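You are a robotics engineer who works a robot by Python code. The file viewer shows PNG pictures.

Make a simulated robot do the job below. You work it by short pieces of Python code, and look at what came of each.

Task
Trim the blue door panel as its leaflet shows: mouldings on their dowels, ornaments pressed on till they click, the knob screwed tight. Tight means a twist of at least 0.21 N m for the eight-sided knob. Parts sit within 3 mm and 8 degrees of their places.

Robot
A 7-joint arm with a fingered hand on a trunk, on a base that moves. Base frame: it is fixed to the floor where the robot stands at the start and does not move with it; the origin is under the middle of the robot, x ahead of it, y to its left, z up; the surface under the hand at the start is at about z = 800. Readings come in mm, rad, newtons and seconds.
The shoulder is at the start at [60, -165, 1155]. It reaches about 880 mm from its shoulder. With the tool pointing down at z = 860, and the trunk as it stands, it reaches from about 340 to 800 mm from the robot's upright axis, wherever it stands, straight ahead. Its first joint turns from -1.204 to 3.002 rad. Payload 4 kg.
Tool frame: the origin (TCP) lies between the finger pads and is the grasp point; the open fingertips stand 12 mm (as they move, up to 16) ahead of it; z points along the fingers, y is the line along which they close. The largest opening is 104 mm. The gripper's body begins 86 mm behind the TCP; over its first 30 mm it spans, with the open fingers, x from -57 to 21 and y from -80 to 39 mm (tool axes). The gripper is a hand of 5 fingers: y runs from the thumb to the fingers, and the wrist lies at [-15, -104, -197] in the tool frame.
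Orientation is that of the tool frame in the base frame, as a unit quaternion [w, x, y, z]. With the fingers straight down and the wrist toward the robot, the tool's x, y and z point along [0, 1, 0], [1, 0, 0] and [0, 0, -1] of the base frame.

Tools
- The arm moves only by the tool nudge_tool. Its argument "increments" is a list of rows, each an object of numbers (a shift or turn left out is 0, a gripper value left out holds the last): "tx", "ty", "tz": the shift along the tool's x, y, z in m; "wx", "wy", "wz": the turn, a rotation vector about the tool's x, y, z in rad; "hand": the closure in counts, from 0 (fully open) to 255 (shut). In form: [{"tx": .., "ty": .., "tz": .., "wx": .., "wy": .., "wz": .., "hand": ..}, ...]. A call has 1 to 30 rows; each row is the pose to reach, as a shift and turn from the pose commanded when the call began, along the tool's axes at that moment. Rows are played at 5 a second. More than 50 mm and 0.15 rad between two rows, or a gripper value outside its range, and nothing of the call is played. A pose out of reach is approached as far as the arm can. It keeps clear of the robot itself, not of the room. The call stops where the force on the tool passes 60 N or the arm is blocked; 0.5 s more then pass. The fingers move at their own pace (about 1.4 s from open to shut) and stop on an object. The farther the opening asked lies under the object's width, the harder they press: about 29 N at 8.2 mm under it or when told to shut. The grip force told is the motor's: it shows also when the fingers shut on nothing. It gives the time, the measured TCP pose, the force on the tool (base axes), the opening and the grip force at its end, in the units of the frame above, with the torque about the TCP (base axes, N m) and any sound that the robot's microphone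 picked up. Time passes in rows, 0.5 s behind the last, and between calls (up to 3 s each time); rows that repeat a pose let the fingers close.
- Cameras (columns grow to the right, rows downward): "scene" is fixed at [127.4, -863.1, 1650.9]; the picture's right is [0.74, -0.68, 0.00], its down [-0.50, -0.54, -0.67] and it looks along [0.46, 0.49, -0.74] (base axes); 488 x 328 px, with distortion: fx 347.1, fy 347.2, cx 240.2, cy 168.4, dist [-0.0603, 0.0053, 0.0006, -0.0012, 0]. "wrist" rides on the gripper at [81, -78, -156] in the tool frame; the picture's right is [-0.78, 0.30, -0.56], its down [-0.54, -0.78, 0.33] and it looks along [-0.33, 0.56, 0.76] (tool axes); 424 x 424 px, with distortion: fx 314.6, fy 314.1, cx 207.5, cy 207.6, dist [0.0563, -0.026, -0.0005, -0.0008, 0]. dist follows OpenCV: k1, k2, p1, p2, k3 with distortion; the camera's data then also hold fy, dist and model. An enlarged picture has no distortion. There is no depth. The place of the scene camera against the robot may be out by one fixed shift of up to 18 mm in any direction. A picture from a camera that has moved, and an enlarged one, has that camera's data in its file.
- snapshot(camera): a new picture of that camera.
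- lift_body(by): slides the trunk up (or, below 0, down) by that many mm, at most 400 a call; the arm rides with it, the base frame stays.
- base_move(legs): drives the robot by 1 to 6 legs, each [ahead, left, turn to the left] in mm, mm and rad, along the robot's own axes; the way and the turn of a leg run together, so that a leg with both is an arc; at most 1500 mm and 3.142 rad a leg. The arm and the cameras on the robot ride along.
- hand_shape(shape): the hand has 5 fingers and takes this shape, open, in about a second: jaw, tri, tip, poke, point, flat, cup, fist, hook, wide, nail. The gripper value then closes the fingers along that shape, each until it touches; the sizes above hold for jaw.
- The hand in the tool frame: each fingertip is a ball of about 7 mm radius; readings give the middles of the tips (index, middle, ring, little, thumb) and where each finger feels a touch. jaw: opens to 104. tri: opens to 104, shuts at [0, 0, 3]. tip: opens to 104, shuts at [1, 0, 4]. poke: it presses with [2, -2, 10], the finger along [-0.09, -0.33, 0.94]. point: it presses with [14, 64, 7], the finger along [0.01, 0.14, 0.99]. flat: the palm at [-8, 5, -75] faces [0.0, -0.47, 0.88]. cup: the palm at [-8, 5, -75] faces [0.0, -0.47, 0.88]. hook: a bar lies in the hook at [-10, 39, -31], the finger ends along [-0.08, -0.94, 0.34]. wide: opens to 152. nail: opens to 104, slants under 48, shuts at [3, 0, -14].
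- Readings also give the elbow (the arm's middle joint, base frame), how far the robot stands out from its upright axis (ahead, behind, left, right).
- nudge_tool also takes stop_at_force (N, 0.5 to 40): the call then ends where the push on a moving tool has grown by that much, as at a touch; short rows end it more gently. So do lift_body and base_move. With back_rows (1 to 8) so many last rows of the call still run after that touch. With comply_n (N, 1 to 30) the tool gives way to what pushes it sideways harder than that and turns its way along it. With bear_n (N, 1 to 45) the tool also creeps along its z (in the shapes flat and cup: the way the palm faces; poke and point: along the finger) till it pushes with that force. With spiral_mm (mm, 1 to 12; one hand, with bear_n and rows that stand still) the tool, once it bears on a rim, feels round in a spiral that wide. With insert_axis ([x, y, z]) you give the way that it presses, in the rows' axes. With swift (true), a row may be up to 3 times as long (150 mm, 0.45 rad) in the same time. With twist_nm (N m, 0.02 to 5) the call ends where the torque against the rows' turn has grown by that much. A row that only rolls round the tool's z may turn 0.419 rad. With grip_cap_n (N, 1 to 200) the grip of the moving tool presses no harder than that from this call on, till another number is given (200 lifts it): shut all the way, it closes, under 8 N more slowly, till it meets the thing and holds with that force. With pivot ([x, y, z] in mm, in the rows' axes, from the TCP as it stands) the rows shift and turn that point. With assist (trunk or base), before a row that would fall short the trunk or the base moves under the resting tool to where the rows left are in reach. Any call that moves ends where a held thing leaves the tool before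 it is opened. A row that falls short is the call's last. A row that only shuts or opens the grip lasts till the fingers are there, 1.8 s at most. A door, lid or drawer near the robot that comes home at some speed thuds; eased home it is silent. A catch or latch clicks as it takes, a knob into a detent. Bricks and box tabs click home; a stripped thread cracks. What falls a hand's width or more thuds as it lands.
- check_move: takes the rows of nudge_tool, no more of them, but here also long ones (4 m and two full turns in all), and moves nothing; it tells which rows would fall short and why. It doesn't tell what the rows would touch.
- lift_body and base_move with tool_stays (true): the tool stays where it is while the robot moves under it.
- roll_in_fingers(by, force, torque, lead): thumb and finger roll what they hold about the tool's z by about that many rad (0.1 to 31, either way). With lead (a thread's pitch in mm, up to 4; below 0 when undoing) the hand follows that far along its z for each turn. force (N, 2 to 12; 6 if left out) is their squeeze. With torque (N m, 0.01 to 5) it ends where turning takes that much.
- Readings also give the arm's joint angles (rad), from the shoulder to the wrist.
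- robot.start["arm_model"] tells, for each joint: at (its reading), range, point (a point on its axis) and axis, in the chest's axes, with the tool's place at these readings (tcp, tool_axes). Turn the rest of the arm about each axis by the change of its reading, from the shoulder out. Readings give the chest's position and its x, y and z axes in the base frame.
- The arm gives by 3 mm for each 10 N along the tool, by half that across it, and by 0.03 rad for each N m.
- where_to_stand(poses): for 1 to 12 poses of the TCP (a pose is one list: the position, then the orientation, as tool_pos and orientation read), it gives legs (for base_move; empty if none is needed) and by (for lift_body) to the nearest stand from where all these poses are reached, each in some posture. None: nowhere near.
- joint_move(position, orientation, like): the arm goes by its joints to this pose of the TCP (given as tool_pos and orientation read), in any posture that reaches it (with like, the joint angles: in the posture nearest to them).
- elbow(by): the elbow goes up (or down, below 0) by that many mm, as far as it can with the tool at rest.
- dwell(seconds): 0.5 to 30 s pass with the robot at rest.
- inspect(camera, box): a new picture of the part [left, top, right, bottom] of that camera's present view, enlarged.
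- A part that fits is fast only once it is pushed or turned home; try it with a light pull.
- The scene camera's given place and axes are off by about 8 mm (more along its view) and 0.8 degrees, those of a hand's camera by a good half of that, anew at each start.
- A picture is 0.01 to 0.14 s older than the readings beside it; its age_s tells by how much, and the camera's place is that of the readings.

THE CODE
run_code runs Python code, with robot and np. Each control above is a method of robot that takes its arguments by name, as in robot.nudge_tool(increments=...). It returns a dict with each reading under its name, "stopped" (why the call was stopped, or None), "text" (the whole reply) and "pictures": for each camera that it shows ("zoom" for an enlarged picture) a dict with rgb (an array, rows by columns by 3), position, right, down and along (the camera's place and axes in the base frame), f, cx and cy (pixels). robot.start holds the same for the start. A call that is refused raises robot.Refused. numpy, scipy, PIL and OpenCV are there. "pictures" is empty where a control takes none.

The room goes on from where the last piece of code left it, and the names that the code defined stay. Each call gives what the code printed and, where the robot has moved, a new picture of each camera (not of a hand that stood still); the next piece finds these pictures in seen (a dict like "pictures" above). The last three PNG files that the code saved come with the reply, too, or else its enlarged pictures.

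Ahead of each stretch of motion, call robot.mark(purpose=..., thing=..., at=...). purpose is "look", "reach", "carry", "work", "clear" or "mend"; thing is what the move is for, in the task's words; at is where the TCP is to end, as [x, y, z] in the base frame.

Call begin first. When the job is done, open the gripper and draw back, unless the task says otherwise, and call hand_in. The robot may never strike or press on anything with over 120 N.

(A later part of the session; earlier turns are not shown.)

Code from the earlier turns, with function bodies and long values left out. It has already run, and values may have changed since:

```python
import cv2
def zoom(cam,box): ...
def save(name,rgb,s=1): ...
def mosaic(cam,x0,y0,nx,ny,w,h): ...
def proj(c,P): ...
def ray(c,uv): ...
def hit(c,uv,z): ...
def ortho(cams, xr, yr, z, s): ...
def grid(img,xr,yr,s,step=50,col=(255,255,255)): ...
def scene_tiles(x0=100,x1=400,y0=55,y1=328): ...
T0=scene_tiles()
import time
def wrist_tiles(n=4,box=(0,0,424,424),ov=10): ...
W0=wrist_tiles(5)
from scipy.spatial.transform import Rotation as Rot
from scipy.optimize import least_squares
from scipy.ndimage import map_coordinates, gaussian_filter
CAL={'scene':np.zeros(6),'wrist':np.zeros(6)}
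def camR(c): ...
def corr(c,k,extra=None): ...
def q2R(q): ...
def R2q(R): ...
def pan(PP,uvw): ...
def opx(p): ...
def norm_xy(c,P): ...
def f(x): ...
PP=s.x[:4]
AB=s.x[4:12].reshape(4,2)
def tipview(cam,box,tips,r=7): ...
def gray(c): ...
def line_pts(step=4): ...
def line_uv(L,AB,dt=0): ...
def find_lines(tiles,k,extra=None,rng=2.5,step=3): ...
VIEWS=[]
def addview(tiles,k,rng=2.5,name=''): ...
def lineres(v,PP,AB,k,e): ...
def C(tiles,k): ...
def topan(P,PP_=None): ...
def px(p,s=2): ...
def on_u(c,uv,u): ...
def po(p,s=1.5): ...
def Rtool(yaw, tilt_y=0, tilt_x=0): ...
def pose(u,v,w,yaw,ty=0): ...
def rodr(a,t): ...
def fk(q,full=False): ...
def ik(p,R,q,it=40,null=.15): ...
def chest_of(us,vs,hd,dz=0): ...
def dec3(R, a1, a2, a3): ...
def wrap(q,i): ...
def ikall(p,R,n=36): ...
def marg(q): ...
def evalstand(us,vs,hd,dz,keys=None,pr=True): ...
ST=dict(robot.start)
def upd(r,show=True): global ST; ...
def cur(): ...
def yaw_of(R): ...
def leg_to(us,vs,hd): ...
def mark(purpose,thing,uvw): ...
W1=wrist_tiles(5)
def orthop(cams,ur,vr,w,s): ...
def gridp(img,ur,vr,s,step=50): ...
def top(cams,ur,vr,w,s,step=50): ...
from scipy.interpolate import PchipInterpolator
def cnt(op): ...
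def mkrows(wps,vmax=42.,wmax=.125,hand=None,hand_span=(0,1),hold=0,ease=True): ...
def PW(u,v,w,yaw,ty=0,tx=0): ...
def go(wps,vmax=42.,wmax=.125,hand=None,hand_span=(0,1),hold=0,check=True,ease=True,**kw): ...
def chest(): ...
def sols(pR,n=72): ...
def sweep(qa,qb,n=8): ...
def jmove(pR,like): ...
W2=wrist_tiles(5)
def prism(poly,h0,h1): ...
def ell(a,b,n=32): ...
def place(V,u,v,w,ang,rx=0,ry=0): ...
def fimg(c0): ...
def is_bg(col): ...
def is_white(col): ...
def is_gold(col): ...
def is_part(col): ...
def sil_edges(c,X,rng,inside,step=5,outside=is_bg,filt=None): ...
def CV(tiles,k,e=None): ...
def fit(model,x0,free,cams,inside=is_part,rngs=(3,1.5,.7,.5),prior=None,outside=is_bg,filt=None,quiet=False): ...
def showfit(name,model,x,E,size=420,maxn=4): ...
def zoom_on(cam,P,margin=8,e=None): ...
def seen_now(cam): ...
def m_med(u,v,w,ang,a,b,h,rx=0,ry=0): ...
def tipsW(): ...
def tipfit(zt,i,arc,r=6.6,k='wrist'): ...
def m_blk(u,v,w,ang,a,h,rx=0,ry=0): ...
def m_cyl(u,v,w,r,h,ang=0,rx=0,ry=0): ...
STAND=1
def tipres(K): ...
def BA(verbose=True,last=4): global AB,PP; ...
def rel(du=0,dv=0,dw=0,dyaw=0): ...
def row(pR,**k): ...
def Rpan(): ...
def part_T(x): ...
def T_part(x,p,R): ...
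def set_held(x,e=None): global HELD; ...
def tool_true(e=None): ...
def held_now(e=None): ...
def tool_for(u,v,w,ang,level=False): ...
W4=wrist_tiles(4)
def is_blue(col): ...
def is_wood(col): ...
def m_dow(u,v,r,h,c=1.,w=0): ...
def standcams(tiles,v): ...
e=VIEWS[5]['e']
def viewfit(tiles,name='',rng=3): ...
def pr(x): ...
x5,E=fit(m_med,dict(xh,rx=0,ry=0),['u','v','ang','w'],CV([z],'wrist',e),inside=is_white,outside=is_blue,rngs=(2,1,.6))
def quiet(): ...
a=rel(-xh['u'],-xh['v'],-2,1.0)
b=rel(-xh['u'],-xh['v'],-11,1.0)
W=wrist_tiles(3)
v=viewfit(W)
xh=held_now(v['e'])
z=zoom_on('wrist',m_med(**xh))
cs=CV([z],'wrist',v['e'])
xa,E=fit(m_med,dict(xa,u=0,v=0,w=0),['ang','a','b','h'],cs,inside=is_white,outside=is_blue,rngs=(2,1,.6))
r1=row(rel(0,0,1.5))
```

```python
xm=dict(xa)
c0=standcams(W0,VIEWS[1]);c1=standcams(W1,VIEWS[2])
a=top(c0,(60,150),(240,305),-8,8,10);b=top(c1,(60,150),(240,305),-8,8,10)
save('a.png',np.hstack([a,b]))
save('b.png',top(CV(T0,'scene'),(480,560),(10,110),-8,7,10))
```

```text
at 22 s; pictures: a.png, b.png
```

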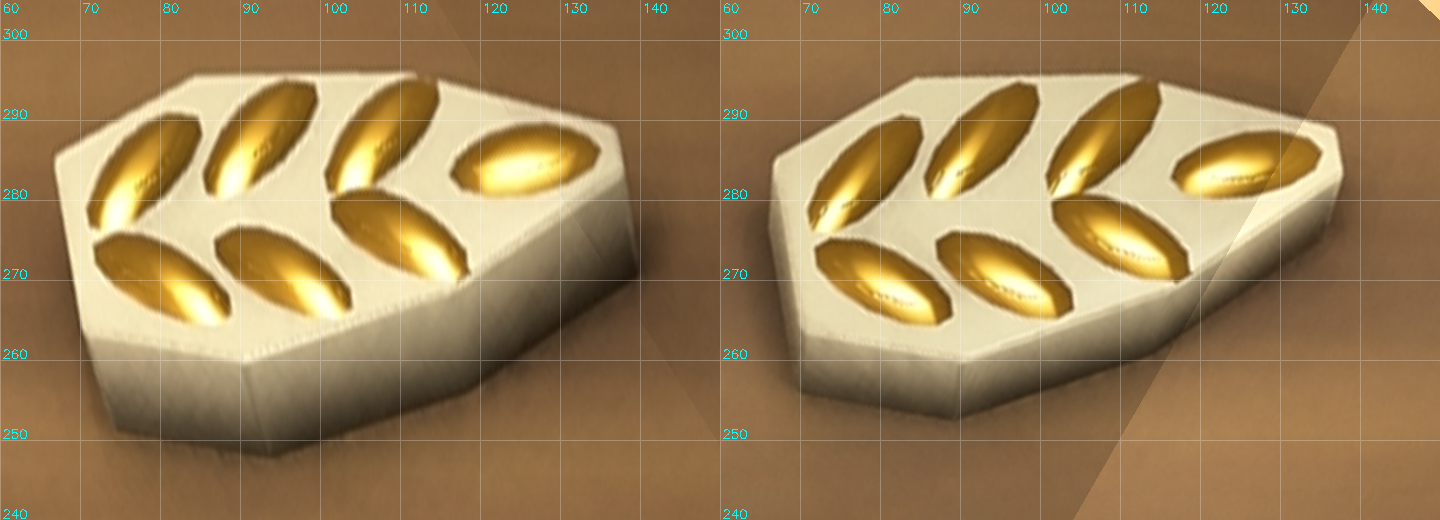

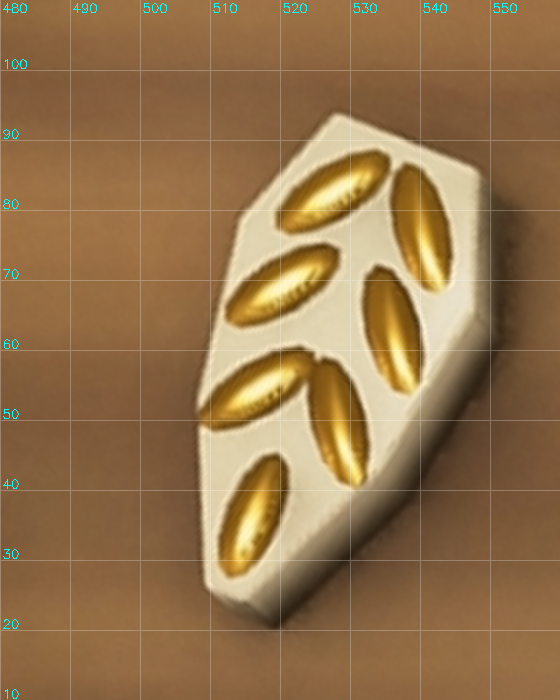

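```python
def leafpoly(L,y0,x1,y1,x2,y2,y3): return [(-L,-y0),(x1,-y1),(x2,-y2),(L,-y3),(L,y3),(x2,y2),(x1,y1),(-L,y0)]
def m_leaf(u,v,w,ang,L,y0,x1,y1,x2,y2,y3,h,rx=0,ry=0): return place(prism(leafpoly(L,y0,x1,y1,x2,y2,y3),0,h),u,v,w,ang,rx,ry)
cams=c0+c1+standcams(W4,VIEWS[5])+standcams(W2,VIEWS[4])
xl,E=fit(m_leaf,dict(u=103,v=280,w=-17,ang=9.7,L=35,y0=11,x1=-15.5,y1=18,x2=11.5,y2=13.3,y3=3.5,h=9.5),['u','v','w','ang','L','y0','x1','y1','x2','y2','y3','h'],cams,inside=is_white,rngs=(2,1,.6,.5))
showfit('a.png',m_leaf,xl,E)
zs=[zoom('scene',[275+i%2,165+i//2%2,355+i%2,219+i//2%2]) for i in range(8)]
z0=zs[0];acc=[]
for z_ in zs:
    s_=z_['f']/z0['f'];M=np.array([[s_,0,z_['cx']-s_*z0['cx']],[0,s_,z_['cy']-s_*z0['cy']]])*[[.25,.25,1],[.25,.25,1]]
    acc.append(cv2.warpAffine(z_['rgb'].astype(np.float32),M,(488*4,327*4),flags=cv2.INTER_CUBIC|cv2.WARP_INVERSE_MAP))
LF=np.mean(acc,0)
src=np.float32([[424,107],[640,309],[535,457],[327,253]])*2-1
S=4;dst=np.float32([[-185.4,115.2],[185.4,115.2],[185.4,-115.2],[-185.4,-115.2]])*[S,-S]+[230*S,150*S]
Hm=cv2.getPerspectiveTransform(src,dst.astype(np.float32));LR=cv2.warpPerspective(LF,Hm,(460*S,340*S),flags=cv2.INTER_CUBIC)
save('b.png',gridp(np.clip(LR,0,255).astype(np.uint8),(-230,230),(-190,150),S,50))
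```

```text
u=103.06(0.07) v=280.47(0.11) w=-17.79(0.16) ang=10.93(0.12) L=34.90(0.07) y0=11.24(0.17) x1=-15.60(0.34) y1=17.99(0.14) x2=10.63(0.51) y2=13.37(0.20) y3=1.77(0.13) h=9.95(0.19) n [81, 21, 86, 24, 25, 4, 33, 32, 36, 48] mad 0.061
at 22 s; pictures: a.png, b.png
```

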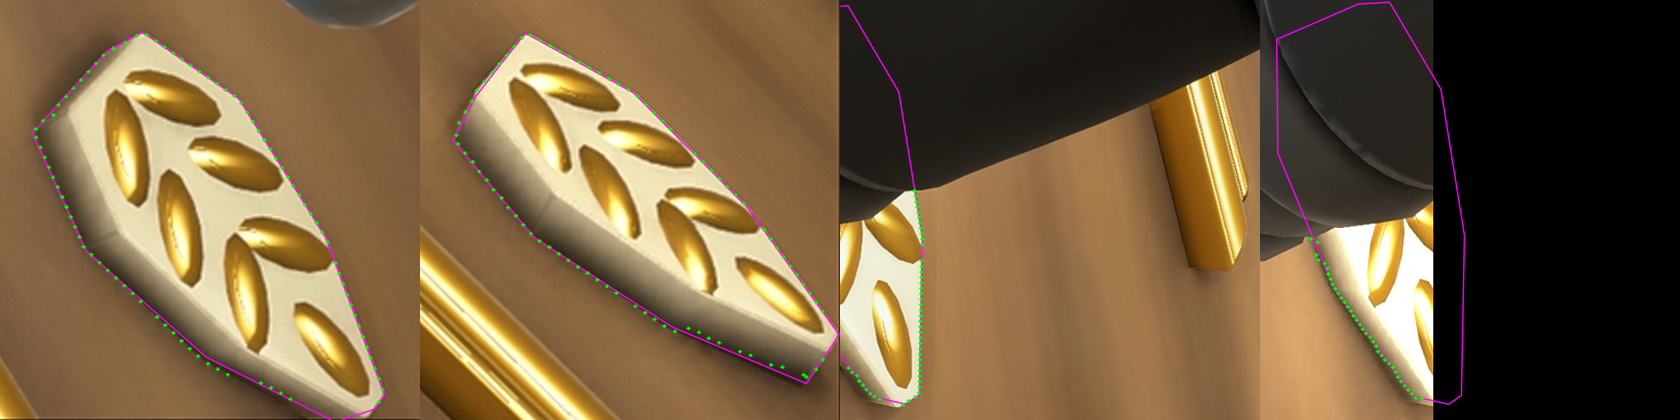

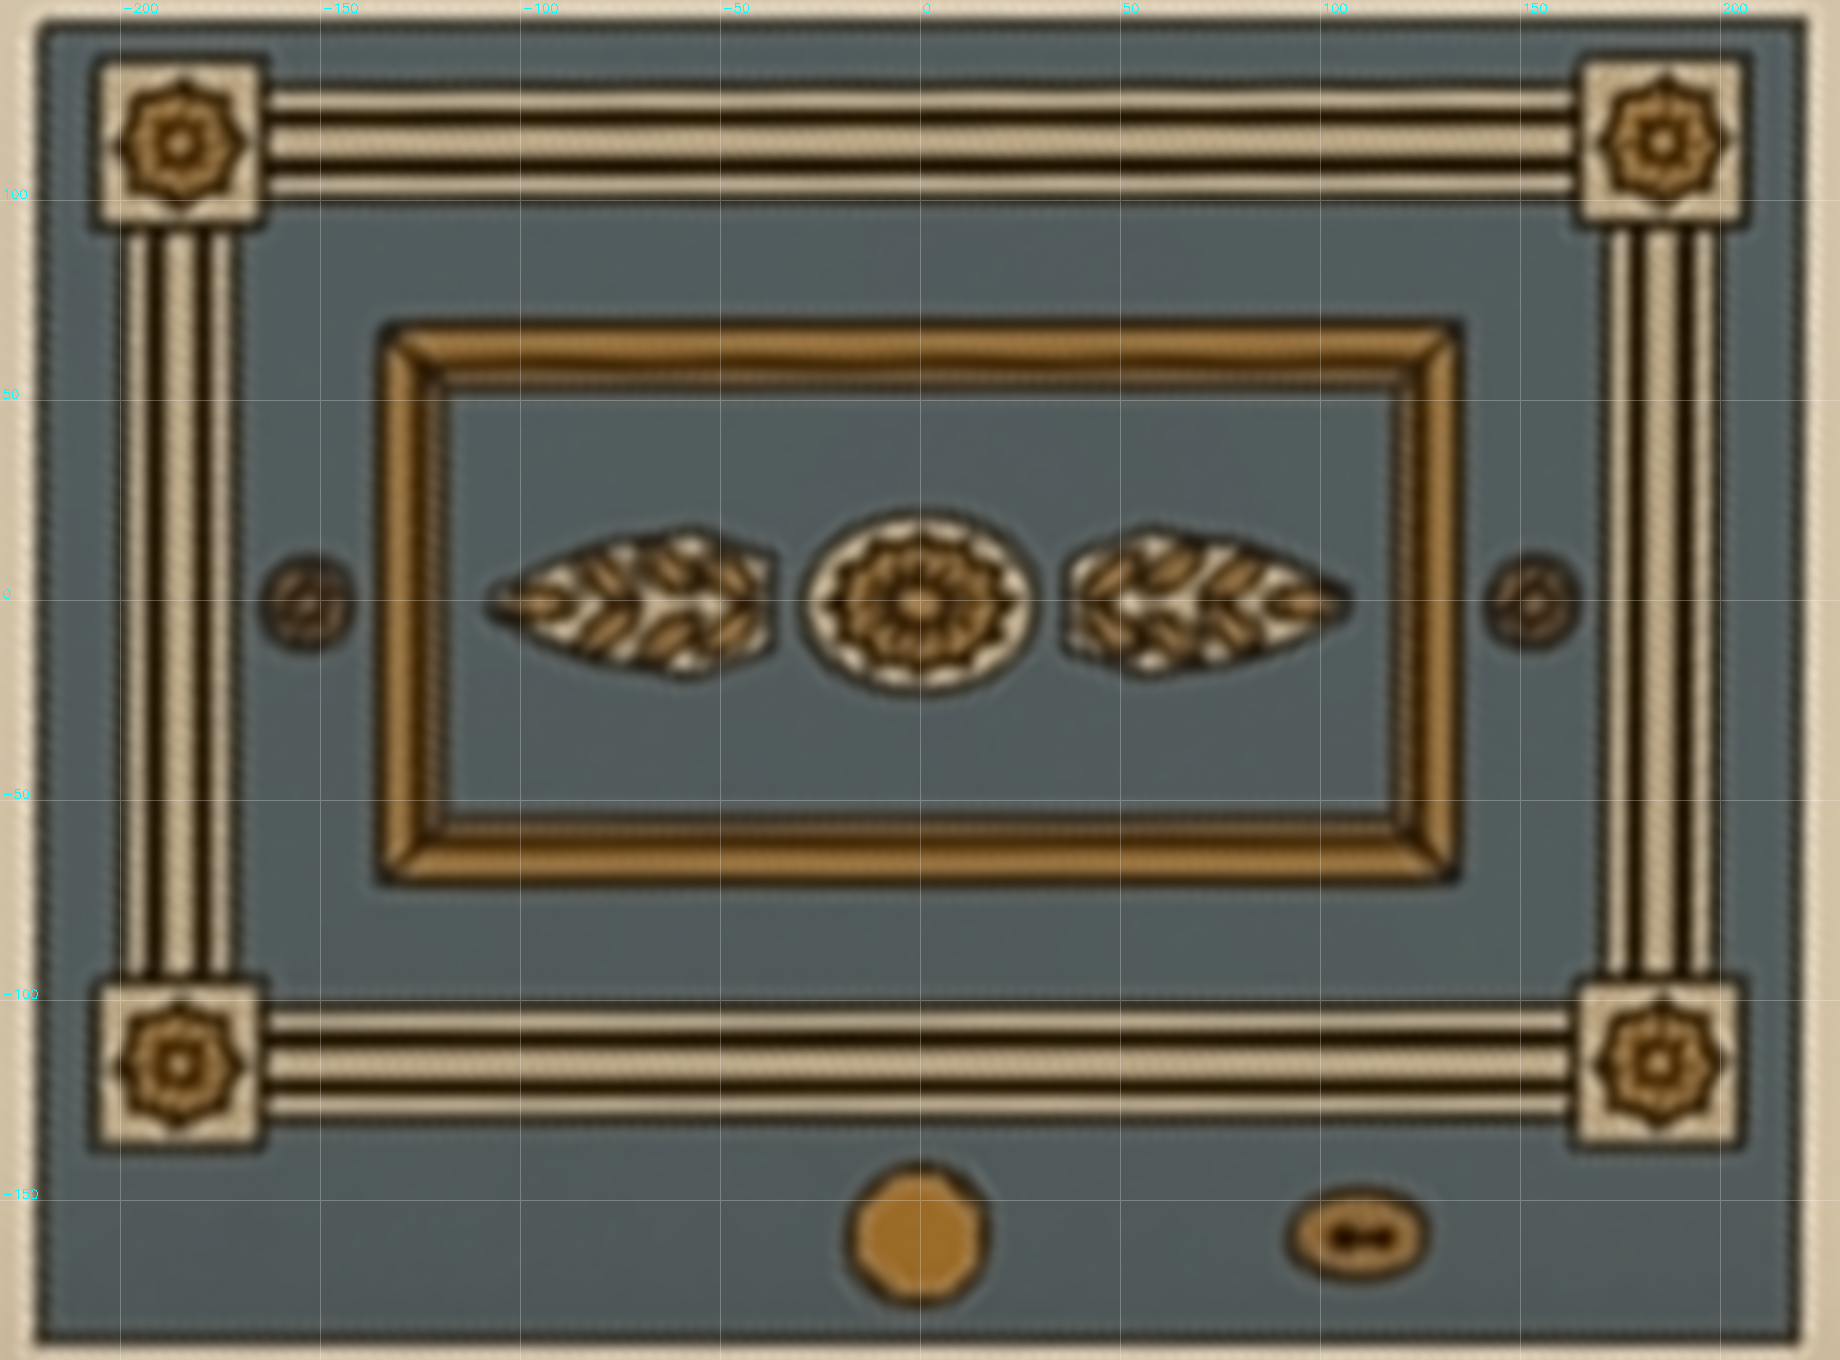

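```python
def release(op,up=0):
    upd(robot.nudge_tool(increments=[dict(hand=cnt(op))]))
xl.update(y3=3.5,x2=11.5,ang=10,w=-17.8)
def off(x,a,b=0): t=np.radians(x['ang']);return x['u']+a*np.cos(t)-b*np.sin(t),x['v']+a*np.sin(t)+b*np.cos(t)
mark('clear','oval ornament (medallion)',[-2,0,35])
release(54)
U,V=off(xl,-2)
mark('reach','leaf ornament',[U,V,-5])
go([rel(0,0,22),PW(60,170,45,6),PW(U,V,16,10)],hand=cnt(50),hand_span=(.4,1),check=False)
z=zoom_on('wrist',m_leaf(**xl));cs=CV([z],'wrist')
x2,E=fit(m_leaf,xl,['u','v','ang','w'],cs,inside=is_white,rngs=(4,2,1,.6))
showfit('a.png',m_leaf,x2,E,size=700)
```

```text
t=24.4 pan [-2.83 -0.5  14.18] yaw -0.71 tilt [0. 0.] F [0.7, -0.4, 0.5] T [-0.01, 0.0, 0.0] w 53.9 g 0.1 stop: None
   > mean force: [-0.05, 0.16, -0.69]
   > joints allow a turn about the tool's z of: [1.047, -4.712]
t=26.9 pan [ 98.36 281.13  20.38] yaw 10.15 tilt [-0.33  0.16] F [0.2, 0.2, 0.6] T [-0.01, 0.05, -0.01] w 49.5 g 0.1 stop: None
   > joints allow a turn about the tool's z of: [2.094, -1.745]
u=102.99(0.14) v=281.17(0.14) ang=9.46(0.12) w=-21.18(0.31) n [166] mad 0.100
at 27 s; pictures: scene, wrist, a.png
```

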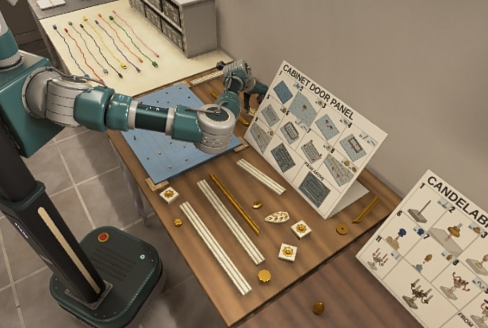

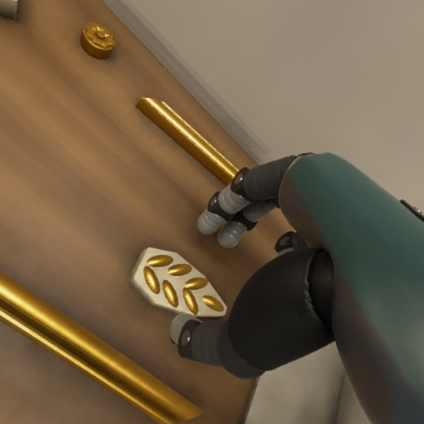

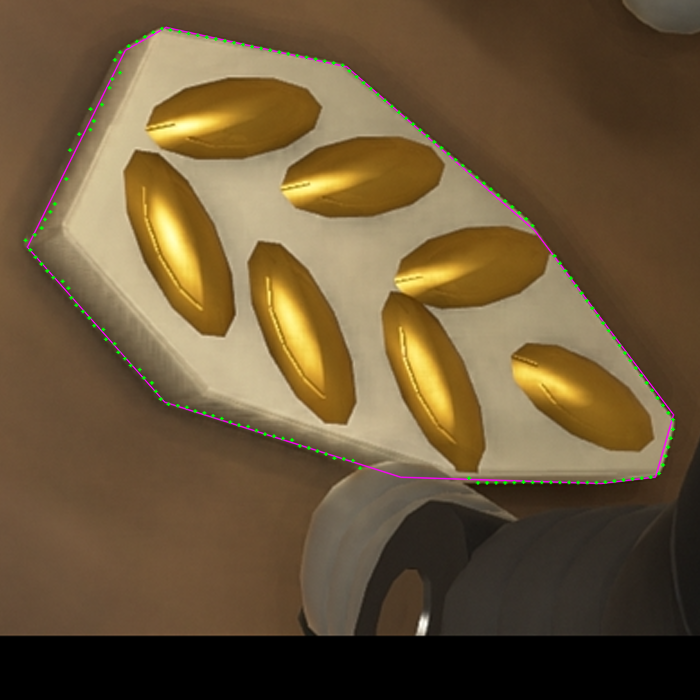

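```python
import re,ast
def chk_tips(rowd):
    t=robot.check_move(increments=[rowd])['text'];return np.array(ast.literal_eval(re.search(r'\(base frame\): (\[\[.*\]\])',t).group(1))),t
t0=time.time()
a,t=chk_tips(dict(tx=0.));print(t);print(tipsW().round(1))
b,t=chk_tips(dict(tx=1.5));print(t);c_,t=chk_tips(dict(ty=-1.5));print(time.time()-t0)
ex=(b-a).mean(0)/1500;ey=-(c_-a).mean(0)/1500;print(ex,ey,np.linalg.norm(ex),cur()[1].T)
cams=c0+c1+standcams(W4,VIEWS[5])+cs
x3,E=fit(m_leaf,x2,['u','v','ang','L','y0','x1','y1','x2','y2','y3'],cs,inside=is_white,rngs=(1,.6,.5),prior=dict(L=1))
x3,E=fit(m_leaf,dict(x3,w=-18),['u','v','w','ang','L','y0','x1','y1','x2','y2','y3','h'],cams,inside=is_white,rngs=(3,2,1,.6,.5))
showfit('a.png',m_leaf,x3,E)
```

```text
every row is in reach
fingertips at the last pose, as now bent (base frame): [[909.0, -148.0, 833.0], [910.0, -166.0, 833.0], [871.0, -183.0, 892.0], [869.0, -195.0, 899.0], [845.0, -159.0, 834.0]]
[[ 911.4 -146.6  834.2]
 [ 910.9 -163.7  834.6]
 [ 872.8 -181.1  893. ]
 [ 870.3 -193.3  901.3]
 [ 845.9 -157.4  835.3]]
would fall short: row 1 (row 1: the arm is stretched; short by 1024.0 mm and 0.0 rad; no clear posture reaches the last pose from here; with assist the robot looks for a place from which the rows are in reach)
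fingertips at the last pose, as now bent (base frame): [[869.0, 1351.0, 828.0], [869.0, 1333.0, 828.0], [831.0, 1316.0, 887.0], [829.0, 1304.0, 894.0], [804.0, 1340.0, 829.0]]
4.576359510421753
[-0.027  0.999 -0.003] [1.    0.027 0.004] 0.9997017688624276 [[-0.025  1.    -0.006]
 [ 1.     0.025  0.003]
 [ 0.003 -0.006 -1.   ]]
u=102.95(0.09) v=281.12(0.04) ang=9.26(0.11) L=35.40(0.09) y0=10.82(0.13) x1=-16.30(0.33) y1=17.88(0.08) x2=11.04(0.74) y2=13.90(0.22) y3=3.03(0.13) n [167] mad 0.036
u=103.03(0.06) v=280.18(0.06) w=-18.13(0.10) ang=9.64(0.10) L=34.97(0.07) y0=10.87(0.10) x1=-16.18(0.27) y1=17.62(0.09) x2=11.15(0.50) y2=13.52(0.18) y3=2.64(0.12) h=10.40(0.13) n [73, 16, 84, 18, 23, 4, 31, 25, 149] mad 0.063
at 27 s; pictures: scene, wrist, a.png
```

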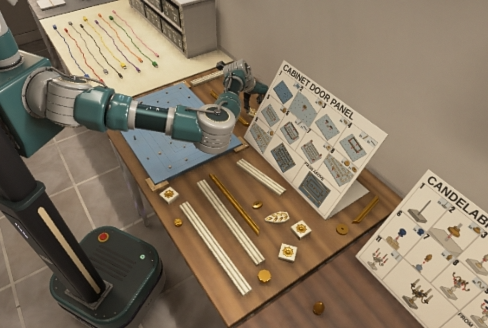

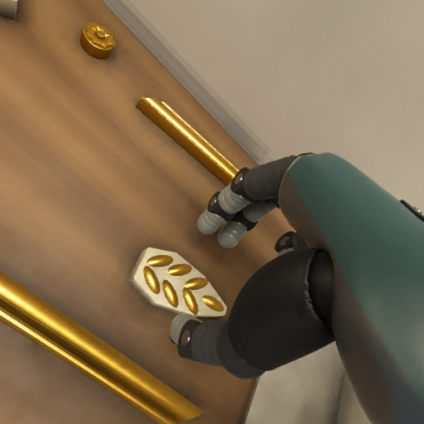

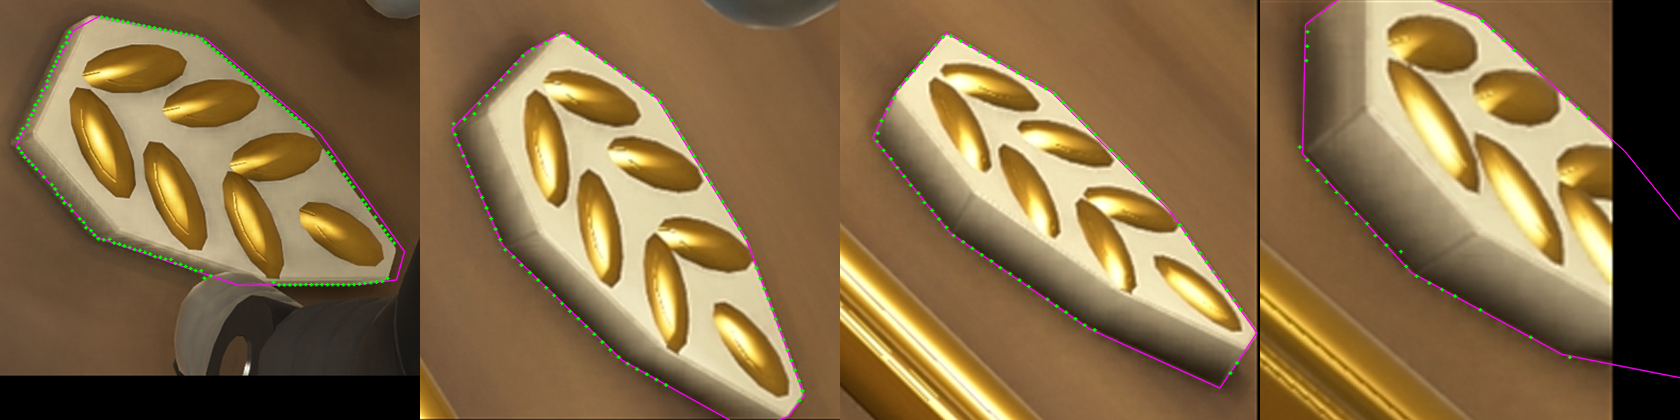

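```python
_RC={}
def Rcmd():
    k=ST['clock']
    if k not in _RC:
        a=chk_tips(dict(tx=0.))[0];b=chk_tips(dict(tx=2.5))[0];c_=chk_tips(dict(ty=-2.5))[0]
        ex=(b-a).mean(0)/2500;ey=-(c_-a).mean(0)/2500;u,s,vt=np.linalg.svd(np.stack([ex,ey,np.cross(ex,ey)],1));_RC[k]=u@vt
    return _RC[k]
def six(pR,exact):
    p0,Rm=cur();Rc=Rcmd() if exact else Rm
    return np.r_[Rc.T@(np.asarray(pR[0])-p0),Rc.T@Rot.from_matrix(pR[1]@Rm.T).as_rotvec()]
def mkrows(wps,vmax=42.,wmax=.125,hand=None,hand_span=(0,1),hold=0,ease=True):
    exact=max(np.linalg.norm(p-cur()[0]) for p,R in wps)>60
    X=np.array([np.zeros(6)]+[six(w,exact) for w in wps])
    c=[max(np.linalg.norm(d[:3])/vmax,np.linalg.norm(d[3:])/wmax,1e-3) for d in np.diff(X,axis=0)]
    s=np.r_[0,np.cumsum(c)];ss=np.linspace(0,s[-1],400)
    Y=PchipInterpolator(s,X)(ss) if len(X)>2 else X[1]*ss[:,None]/s[-1]
    d=np.diff(Y,axis=0);L=np.r_[0,np.cumsum(np.maximum(np.maximum(np.linalg.norm(d[:,:3],axis=1)/vmax,np.linalg.norm(d[:,3:],axis=1)/wmax),1e-9))]
    N=1
    while True:
        wts=np.minimum(1,np.minimum(np.arange(1,N+1),np.arange(N,0,-1))/2.6) if ease else np.ones(N)
        if wts.sum()>=L[-1]: break
        N+=1
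    t=np.cumsum(wts)/wts.sum()*L[-1];rows=[]
    for i,tt in enumerate(t):
        y=[np.interp(tt,L,Y[:,j]) for j in range(6)]
        r=dict(tx=y[0]/1e3,ty=y[1]/1e3,tz=y[2]/1e3,wx=y[3],wy=y[4],wz=y[5])
        if hand is not None and (i+1)/N>=hand_span[0]: r['hand']=float(hand)
        rows.append({k:float(v) for k,v in r.items()})
    return rows+[dict(rows[-1]) for _ in range(hold)]
def go(wps,vmax=42.,wmax=.125,hand=None,hand_span=(0,1),hold=0,check=True,ease=True,then=None,**kw):
    rows=mkrows(wps,vmax,wmax,hand,hand_span,hold,ease)
    if check:
        t=robot.check_move(increments=rows)['text'].split('\n')[0]
        if check=='only': print(len(rows),t);return
        if not t.startswith('every'): print('CHECK:',t);raise RuntimeError('check')
    if then is not None: rows.append(dict(rows[-1],hand=float(then)))
    return upd(robot.nudge_tool(increments=rows,**kw))
LEAF=dict(L=35.,y0=10.9,x1=-16.2,y1=17.7,x2=11.1,y2=13.65,y3=2.9,h=10.4)
x2,E=fit(m_leaf,dict(x2,**LEAF),['u','v','ang','w'],cs,inside=is_white,rngs=(3,1.5,.6))
```

```text
u=102.41(0.10) v=280.41(0.12) ang=9.20(0.10) w=-19.98(0.24) n [166] mad 0.056
at 27 s; pictures: none, as the robot has not moved
```

```python
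U,V=off(x2,-2)
go([PW(U,V,x2['w']+30,x2['ang']),PW(U,V,x2['w']+12.3,x2['ang'])],vmax=6,check=False,stop_at_force=3)
z=zoom_on('wrist',m_leaf(**x2));x3,E=fit(m_leaf,x2,['u','v','ang','w'],CV([z],'wrist'),inside=is_white,rngs=(3,1.5,.6))
set_held(x3)
if abs(HELD[0][2]-12.3)<1.6 and abs(HELD[0][1])<2.5:
    upd(robot.nudge_tool(increments=[dict(hand=cnt(14))]));print(ST['fingertips'])
    z=zoom_on('wrist',m_leaf(**x3));x4,E=fit(m_leaf,held_now(),['u','v','ang','w'],CV([z],'wrist'),inside=is_white,rngs=(4,2,1,.6));set_held(x4)
    showfit('a.png',m_leaf,x4,E,size=600)
```

```text
t=28.9 pan [100.52 278.23  -6.52] yaw 9.34 tilt [0.49 0.  ] F [-0.5, -0.7, 0.5] T [-0.03, 0.02, -0.03] w 50.1 g 0.2 stop: stopped in row 7: the force on the tool changed by as much as was asked; the commanded pose now lies on the row's line, as far along as the tool got
   > touch: [-, [-12.8, 30.6, 11.8], -, -, -]
   > joints allow a turn about the tool's z of: [2.094, -1.571]
   > stopped in row 7: the force on the tool changed by as much as was asked; the commanded pose now lies on the row's line, as far along as the tool got
u=102.19(0.09) v=280.16(0.14) ang=9.42(0.15) w=-19.37(0.26) n [158] mad 0.061
in hand [-2.07  1.64 12.83] [  -0.     -0.49 -179.92]
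t=29.6 pan [101.96 278.04  -5.12] yaw 9.34 tilt [0.49 0.  ] F [-0.9, 0.5, 3.2] T [0.03, 0.09, 0.02] w 23.7 g 9.8 stop: None
   > mean force: [-0.62, -0.03, 0.81]
   > touch: [[10.2, 15.1, 5.0], [-8.1, 13.4, 4.2], -, -, [1.9, -20.5, 7.0]]
   > joints allow a turn about the tool's z of: [2.094, -1.571]
[[8.6, 20.8, 5.6], [-9.6, 18.8, 3.2], [-24.7, -7.1, -54.4], [-36.9, -9.9, -62.6], [0.3, -22.9, 3.6]]
u=102.27(0.10) v=279.40(0.26) ang=12.27(0.22) w=-20.03(0.45) n [97] mad 0.031
in hand [-0.65  1.29 14.91] [  -0.03   -0.49 -177.07]
at 30 s; pictures: scene, wrist, a.png
```

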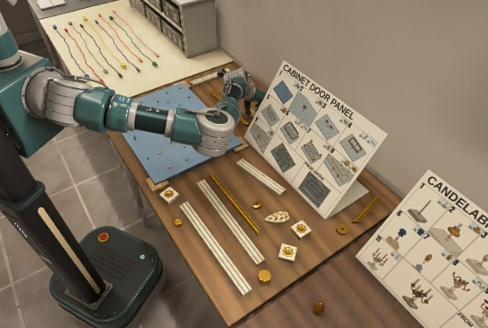

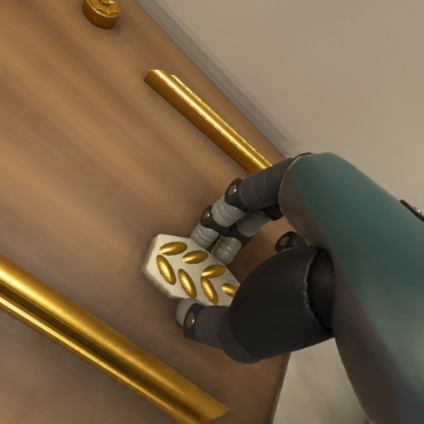

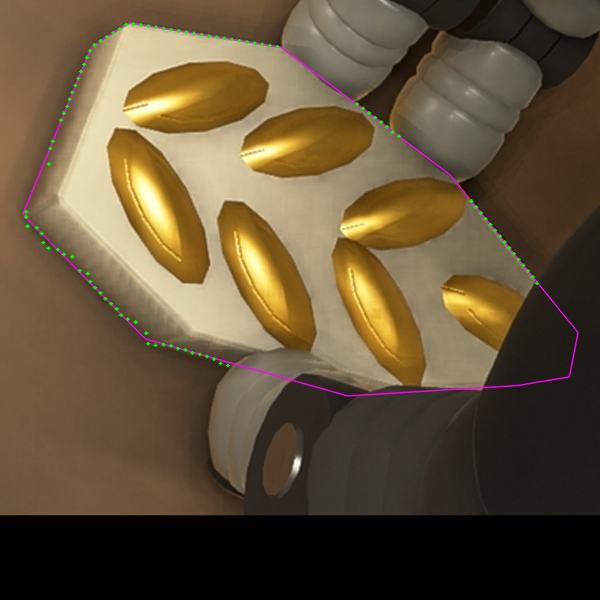

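```python
upd(robot.dwell(seconds=.5));print(ST['fingertips'])
z=zoom_on('wrist',m_leaf(**x4));x4,E=fit(m_leaf,held_now(),['u','v','ang','w'],CV([z],'wrist'),inside=is_white,rngs=(3,2,1,.6));set_held(x4)
x5,E=fit(m_leaf,x4,['u','v','ang','w','rx','ry'],CV([z],'wrist'),inside=is_white,rngs=(1,.6))
showfit('a.png',m_leaf,x5,E,size=600)
```

```text
t=30.1 pan [100.44 278.72  -5.22] yaw 9.34 tilt [0.49 0.  ] F [0.3, -0.6, -0.3] T [-0.01, 0.0, 0.0] w 24.4 g 29.3 stop: None
   > mean force: [-0.12, 0.07, 0.7]
   > touch: [[8.6, 15.5, 4.0], [-7.2, 14.4, 3.2], -, -, [0.6, -15.9, 2.8]]
[[9.3, 20.6, 3.7], [-9.3, 18.3, 3.6], [-24.6, -7.2, -58.5], [-35.9, -6.4, -65.3], [0.6, -19.3, 2.5]]
u=100.89(0.10) v=281.41(0.30) ang=10.98(0.23) w=-18.25(0.51) n [96] mad 0.033
in hand [-0.99  2.58 13.02] [  -0.02   -0.49 -178.37]
u=100.74(0.17) v=280.63(0.31) ang=11.03(0.44) w=-17.21(0.49) rx=-2.63(1.19) ry=0.41(0.79) n [95] mad 0.043
at 30 s; pictures: scene, wrist, a.png
```

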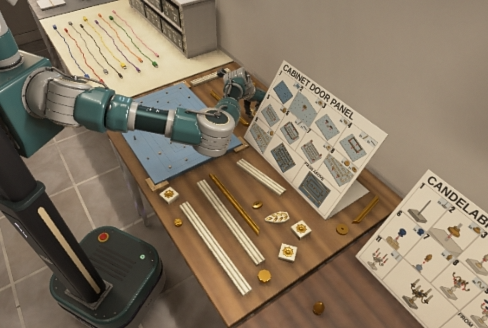

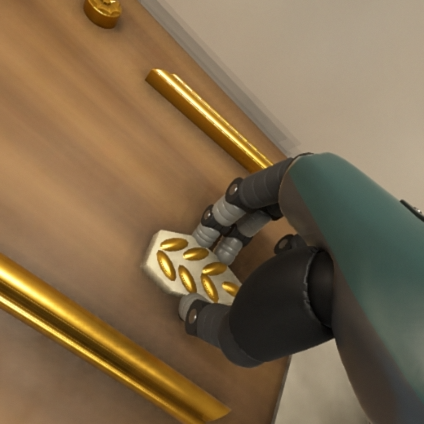

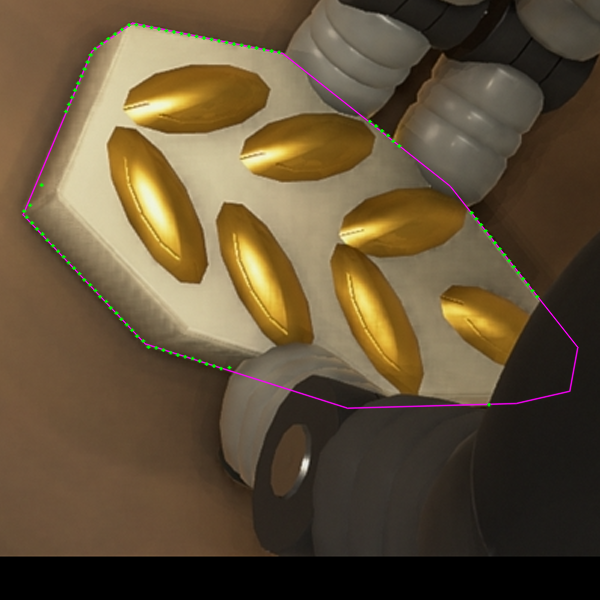

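```python
def measure(model,inside,outside=is_blue,free=('u','v','ang','w'),n=3,name='a.png',flat=True,rngs=(3,1.5,.8,.5),prior=None,tiles=None,size=520):
    global VW,WT_
    WT_=wrist_tiles(n);VW=viewfit(WT_);e=VW['e'];xh=held_now(e);pr({k:xh[k] for k in('u','v','w','ang','rx','ry')})
    if flat: xh.update(rx=0,ry=0)
    zs=tiles(xh,e) if tiles else [zoom_on('wrist',model(**xh),e=e)]
    x,E=fit(model,xh,list(free),CV(zs,'wrist',e),inside=inside,outside=outside,rngs=rngs,prior=prior)
    if name: showfit(name,model,x,E,size=size)
    return x,E
mark('carry','leaf ornament',[71,0,12])
go([rel(0,-2,24),PW(90,170,40,6),tool_for(71.3,0,14,0,True)])
xh,E=measure(m_leaf,is_white)
x5,E=fit(m_leaf,xh,['u','v','ang','w','rx','ry'],[E[0][0]],inside=is_white,outside=is_blue,rngs=(1,.6))
```

```text
Traceback (most recent call last):
  File "code38", line 14, in mkrows
    X=np.array([np.zeros(6)]+[six(w,exact) for w in wps])
                              ~~~^^^^^^^^^
  File "code38", line 10, in six
    p0,Rm=cur();Rc=Rcmd() if exact else Rm
                   ~~~~^^
  File "code38", line 6, in Rcmd
    a=chk_tips(dict(tx=0.))[0];b=chk_tips(dict(tx=2.5))[0];c_=chk_tips(dict(ty=-2.5))[0]
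                                 ~~~~~~~~^^^^^^^^^^^^^^
  File "code37", line 4, in chk_tips
    t=robot.check_move(increments=[rowd])['text'];return np.array(ast.literal_eval(re.search(r'\(base frame\): (\[\[.*\]\])',t).group(1))),t
      ~~~~~~~~~~~~~~~~^^^^^^^^^^^^^^^^^^^
Refused: 2.5 is not a number from -1.5 to 1.5
at 30 s; pictures: scene, wrist
```

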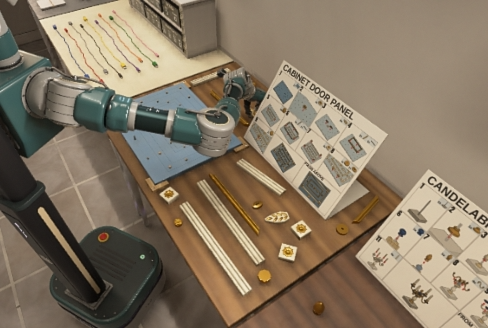

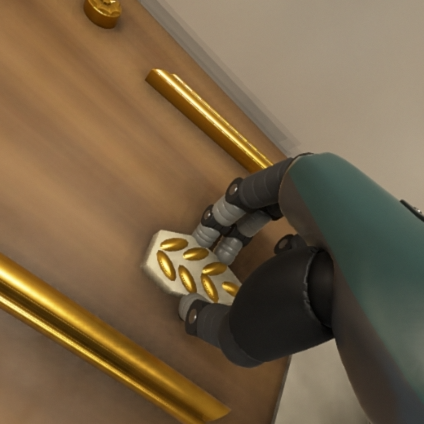

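```python
def Rcmd():
    k=ST['clock']
    if k not in _RC:
        a=chk_tips(dict(tx=0.))[0];b=chk_tips(dict(tx=1.5))[0];c_=chk_tips(dict(ty=-1.5))[0]
        ex=(b-a).mean(0)/1500;ey=-(c_-a).mean(0)/1500;u,s,vt=np.linalg.svd(np.stack([ex,ey,np.cross(ex,ey)],1));_RC[k]=u@vt
    return _RC[k]
go([rel(0,-2,24),PW(90,170,40,6),tool_for(71.3,0,14,0,True)])
xh,E=measure(m_leaf,is_white)
x5,E=fit(m_leaf,xh,['u','v','ang','w','rx','ry'],[E[0][0]],inside=is_white,outside=is_blue,rngs=(1,.6))
```

```text
t=32.6 pan [74.46 -1.83 26.98] yaw -1.77 tilt [-0.15  0.18] F [0.0, 0.1, -0.1] T [-0.02, 0.02, -0.02] w 23.2 g 29.1 stop: None
   > touch: [[8.5, 16.3, 4.6], [-8.9, 14.3, 2.9], -, -, [0.2, -16.0, 2.6]]
   > joints allow a turn about the tool's z of: [1.047, -4.712]
view 384 mad 0.008 [-0.706  1.102  1.248 -0.7   -0.434  0.377]
{'u': 75.99, 'v': 0.23, 'w': 12.18, 'ang': -0.17, 'rx': 0.12, 'ry': -0.62}
u=74.36(0.16) v=-1.97(0.31) ang=-0.30(0.29) w=15.88(0.54) n [81] mad 0.044
u=74.21(0.27) v=-2.06(0.36) ang=0.23(0.86) w=16.02(0.52) rx=-1.02(1.69) ry=0.81(1.31) n [83] mad 0.026
at 33 s; pictures: scene, wrist, a.png
```

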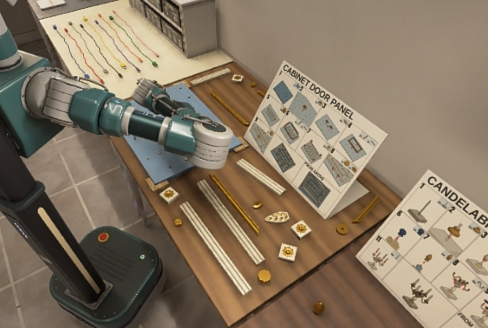

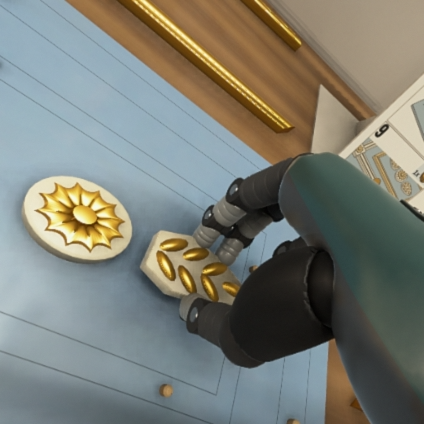

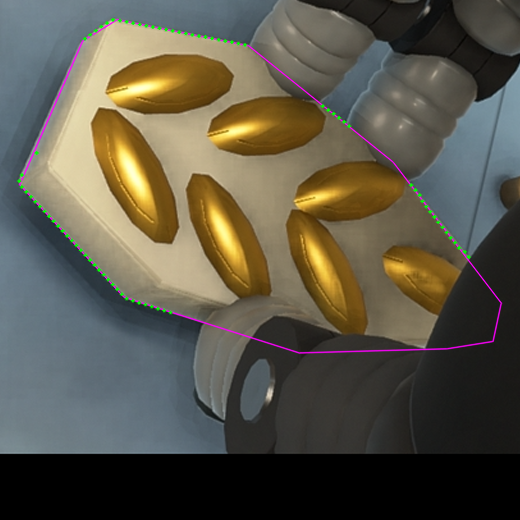

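```python
def feat(c0,sig=1.2):
    k='ft%g'%sig
    if k not in c0:
        a=c0['rgb'].astype(float)+4;c0[k]=gaussian_filter((a[...,0]-a[...,2])/a.sum(2),sig)
    return c0[k]
def loc(x,P): p,R=part_T(x);return p+P@R.T
def register(cref,xref,c,x0,P,free=('u','v','ang','w'),fe=feat,quiet=False):
    x=dict(x0);x.setdefault('rx',0);x.setdefault('ry',0)
    ur=proj(cref,loc(xref,P));uc=proj(c,loc(x,P));ok=np.ones(len(P),bool)
    for uv,cc in((ur,cref),(uc,c)):
        h,w=cc['rgb'].shape[:2];ok&=(uv[:,0]>8)&(uv[:,0]<w-9)&(uv[:,1]>8)&(uv[:,1]<h-9)
        a=cc['rgb'].astype(float)+4;fing=((a[...,0]-a[...,2])/a.sum(2)<.045)|(a.max(2)<45);fing=cv2.dilate(cv2.morphologyEx(fing.astype(np.uint8),cv2.MORPH_OPEN,np.ones((9,9))),np.ones((17,17)))
        ok&=map_coordinates(fing,[uv[:,1],uv[:,0]],order=0,mode='nearest')==0
    P=P[ok];ur=ur[ok]
    for sig in(4,2,1.2):
        T=map_coordinates(fe(cref['src'],sig),[ur[:,1],ur[:,0]],order=1);F=fe(c['src'],sig)
        def f(y):
            xx=dict(x);xx.update(zip(free,y));uv=proj(c,loc(xx,P));return (map_coordinates(F,[uv[:,1],uv[:,0]],order=1,mode='nearest')*y[-2]+y[-1]-T)/T.std()
        s=least_squares(f,[x[k] for k in free]+[1,0],loss='soft_l1',f_scale=.15,diff_step=None,x_scale=1.,jac='3-point');x.update(zip(free,map(float,s.x)))
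    if not quiet: print('reg',' '.join('%s=%.2f'%(k,x[k]) for k in free),'n',len(P),'rms %.3f'%np.sqrt(np.mean(s.fun**2)))
    return x
def gridpts(poly,h,step=.35,shrink=.8):
    poly=np.array(poly,np.float32);lo=poly.min(0);hi=poly.max(0);G=np.stack(np.meshgrid(np.arange(lo[0],hi[0],step),np.arange(lo[1],hi[1],step)),-1).reshape(-1,2)
    k=np.array([cv2.pointPolygonTest(poly,(float(a),float(b)),True)>shrink for a,b in G]);return np.c_[G[k],np.full(k.sum(),h)]
PL=gridpts(leafpoly(*[LEAF[k] for k in('L','y0','x1','y1','x2','y2','y3')]),LEAF['h']+.7)
cnow=E[0][0];LREF=(cs[0],dict(x2))
xa=register(*LREF,cnow,xh,PL);xb=register(*LREF,cnow,xa,PL,free=('u','v','ang','w','rx','ry'))
set_held(xa,VW['e'])
```

```text
reg u=73.76 v=-2.04 ang=-0.42 w=16.38 n 11925 rms 0.227
reg u=74.97 v=-1.50 ang=-1.43 w=14.89 rx=-0.89 ry=-2.38 n 11907 rms 0.184
in hand [1.17 0.26 8.81] [  -0.14    0.13 -178.62]
at 33 s; pictures: none, as the robot has not moved
```

```python
def remap_to(src,dst):
    s_=src['f']/dst['f'];M=np.array([[s_,0,src['cx']-s_*dst['cx']],[0,s_,src['cy']-s_*dst['cy']]])
    return cv2.warpAffine(src['rgb'],M,dst['rgb'].shape[1::-1],flags=cv2.INTER_CUBIC|cv2.WARP_INVERSE_MAP)
A=remap_to(z,cnow);B=cnow['rgb']
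def edg(im):
    a=im.astype(float)+4;f_=gaussian_filter((a[...,0]-a[...,2])/a.sum(2),.8);g=np.hypot(*np.gradient(f_));return np.clip(g/.04*255,0,255).astype(np.uint8)
save('a.png',np.dstack([edg(A),edg(B),edg(B)]),2)
def warp_top(c,x,h,s=10): 
    G=np.stack(np.meshgrid(np.arange(-40,40,1/s),np.arange(24,-24,-1/s)),-1);uv=proj(c,loc(x,np.dstack([G,np.full(G.shape[:2],h)]))).astype(np.float32);return cv2.remap(c['rgb'],uv[...,0],uv[...,1],cv2.INTER_CUBIC)
a=warp_top(*LREF,11);b=warp_top(cnow,xb,11);b2=warp_top(cnow,xa,11)
save('b.png',np.vstack([np.dstack([edg(a),edg(b),edg(b)]),np.dstack([edg(a),edg(b2),edg(b2)])]))
```

```text
at 33 s; pictures: a.png, b.png
```

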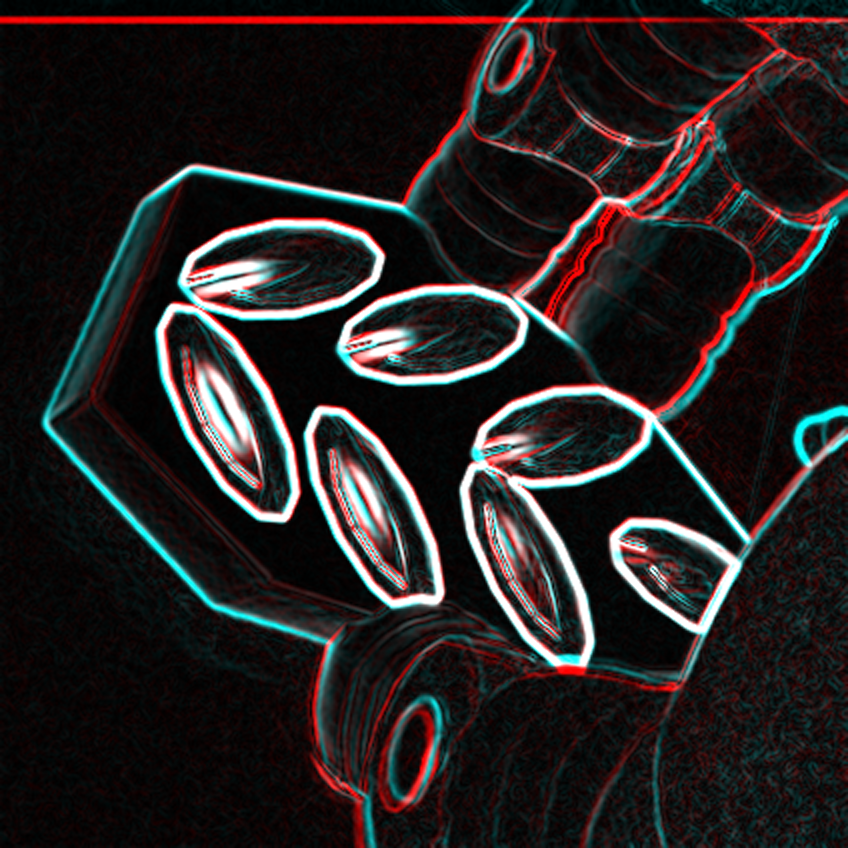

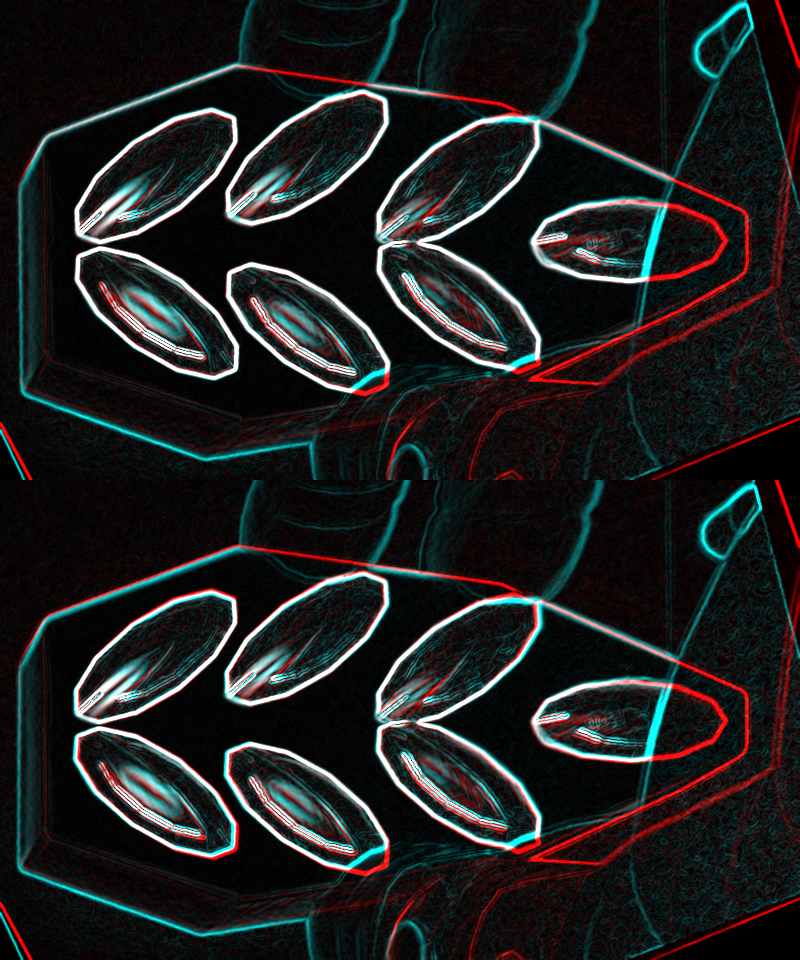

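```python
def move_part(x,u,v,w,ang,rx=0,ry=0,e=None):
    e=VW['e'] if e is None else e
    p0,R0_=part_T(x);p1,R1=part_T(dict(u=u,v=v,w=w,ang=ang,rx=rx,ry=ry));D=R1@R0_.T
    pt,_=tool_true(e);p,R=cur();return p+(p1+D@(pt-p0)-pt),D@R
def measure_reg(model,REF,P,n=3,free=('u','v','ang','w','rx','ry'),fe=feat):
    global VW,WT_,CN
    WT_=wrist_tiles(n);VW=viewfit(WT_);e=VW['e'];xh=held_now(e)
    CN=CV([zoom_on('wrist',model(**xh),e=e)],'wrist',e)[0]
    x=register(*REF,CN,xh,P,free=free,fe=fe);set_held(x,e);return x
set_held(xb,VW['e'])
mark('work','leaf ornament',[71,0,11])
go([move_part(xb,71.3,0,8.5,0)],vmax=8,check=False)
xb=measure_reg(m_leaf,LREF,PL);quiet()
```

```text
in hand [-0.02  0.83 10.31] [  -1.03   -2.25 -179.62]
t=33.6 pan [68.89 -0.46 22.18] yaw -0.08 tilt [2.01 0.82] F [-0.3, -0.1, -0.4] T [-0.06, 0.02, 0.03] w 23.2 g 28.9 stop: None
   > touch: [[9.1, 16.3, 3.9], [-10.0, 13.5, 3.2], -, -, [-0.3, -16.7, 3.8]]
   > joints allow a turn about the tool's z of: [1.222, -1.047]
view 369 mad 0.012 [-0.611  1.34   0.353 -1.03   0.78   1.301]
reg u=68.50 v=0.38 ang=0.59 w=8.69 rx=-0.19 ry=-0.11 n 11541 rms 0.180
in hand [ 0.44  1.81 12.47] [  -1.03   -2.1  -179.22]
at 34 s; pictures: scene, wrist, n.png
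```

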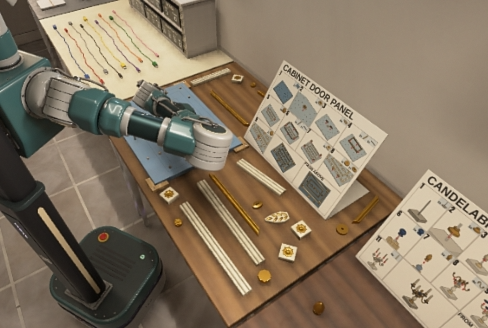

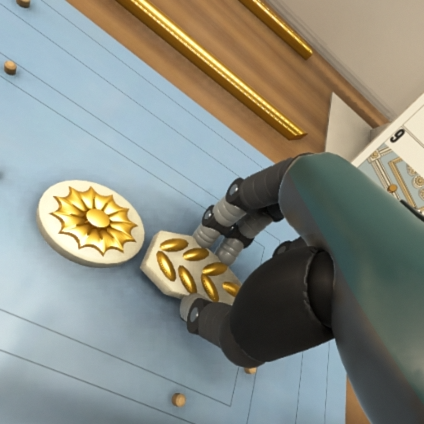

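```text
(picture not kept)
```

```python
p,R=cur()
for c in [ST['pictures'].get('wrist'),seen['wrist'],seen_now('wrist'),WT_[0],WT_[-1],CN['src'],robot.snapshot(camera='wrist')['pictures']['wrist']]:
    if c: print(c['position'],R.T@(c['position']-p),Rot.from_matrix(R.T@camR(c)).as_rotvec()*1e3,c['age_s'])
c=robot.start['pictures']['wrist'];R=q2R(robot.start['orientation']);print(R.T@(c['position']-robot.start['tool_pos']),Rot.from_matrix(R.T@camR(c)).as_rotvec()*1e3)
A=remap_to(cnow,CN);B=CN['rgb'];save('a.png',np.dstack([edg(A),edg(B),edg(B)]),2)
```

```text
[539.4   2.2 998.5] [  81.448  -76.324 -156.545] [-671.799  674.892 2506.783] 0.021
[539.4   2.2 998.5] [  81.448  -76.324 -156.545] [-671.799  674.892 2506.783] 0.021
[539.4   2.2 998.5] [  81.448  -76.324 -156.545] [-671.799  674.892 2506.783] 0.021
[539.4   2.2 998.5] [  81.448  -76.324 -156.545] [-671.799  674.892 2506.783] 0.021
[539.4   2.2 998.5] [  81.448  -76.324 -156.545] [-671.799  674.892 2506.783] 0.021
[539.4   2.2 998.5] [  81.448  -76.324 -156.545] [-671.799  674.892 2506.783] 0.021
[  81.34   -76.74  -155.354] [-675.247  675.806 2503.744]
at 34 s; pictures: a.png
```

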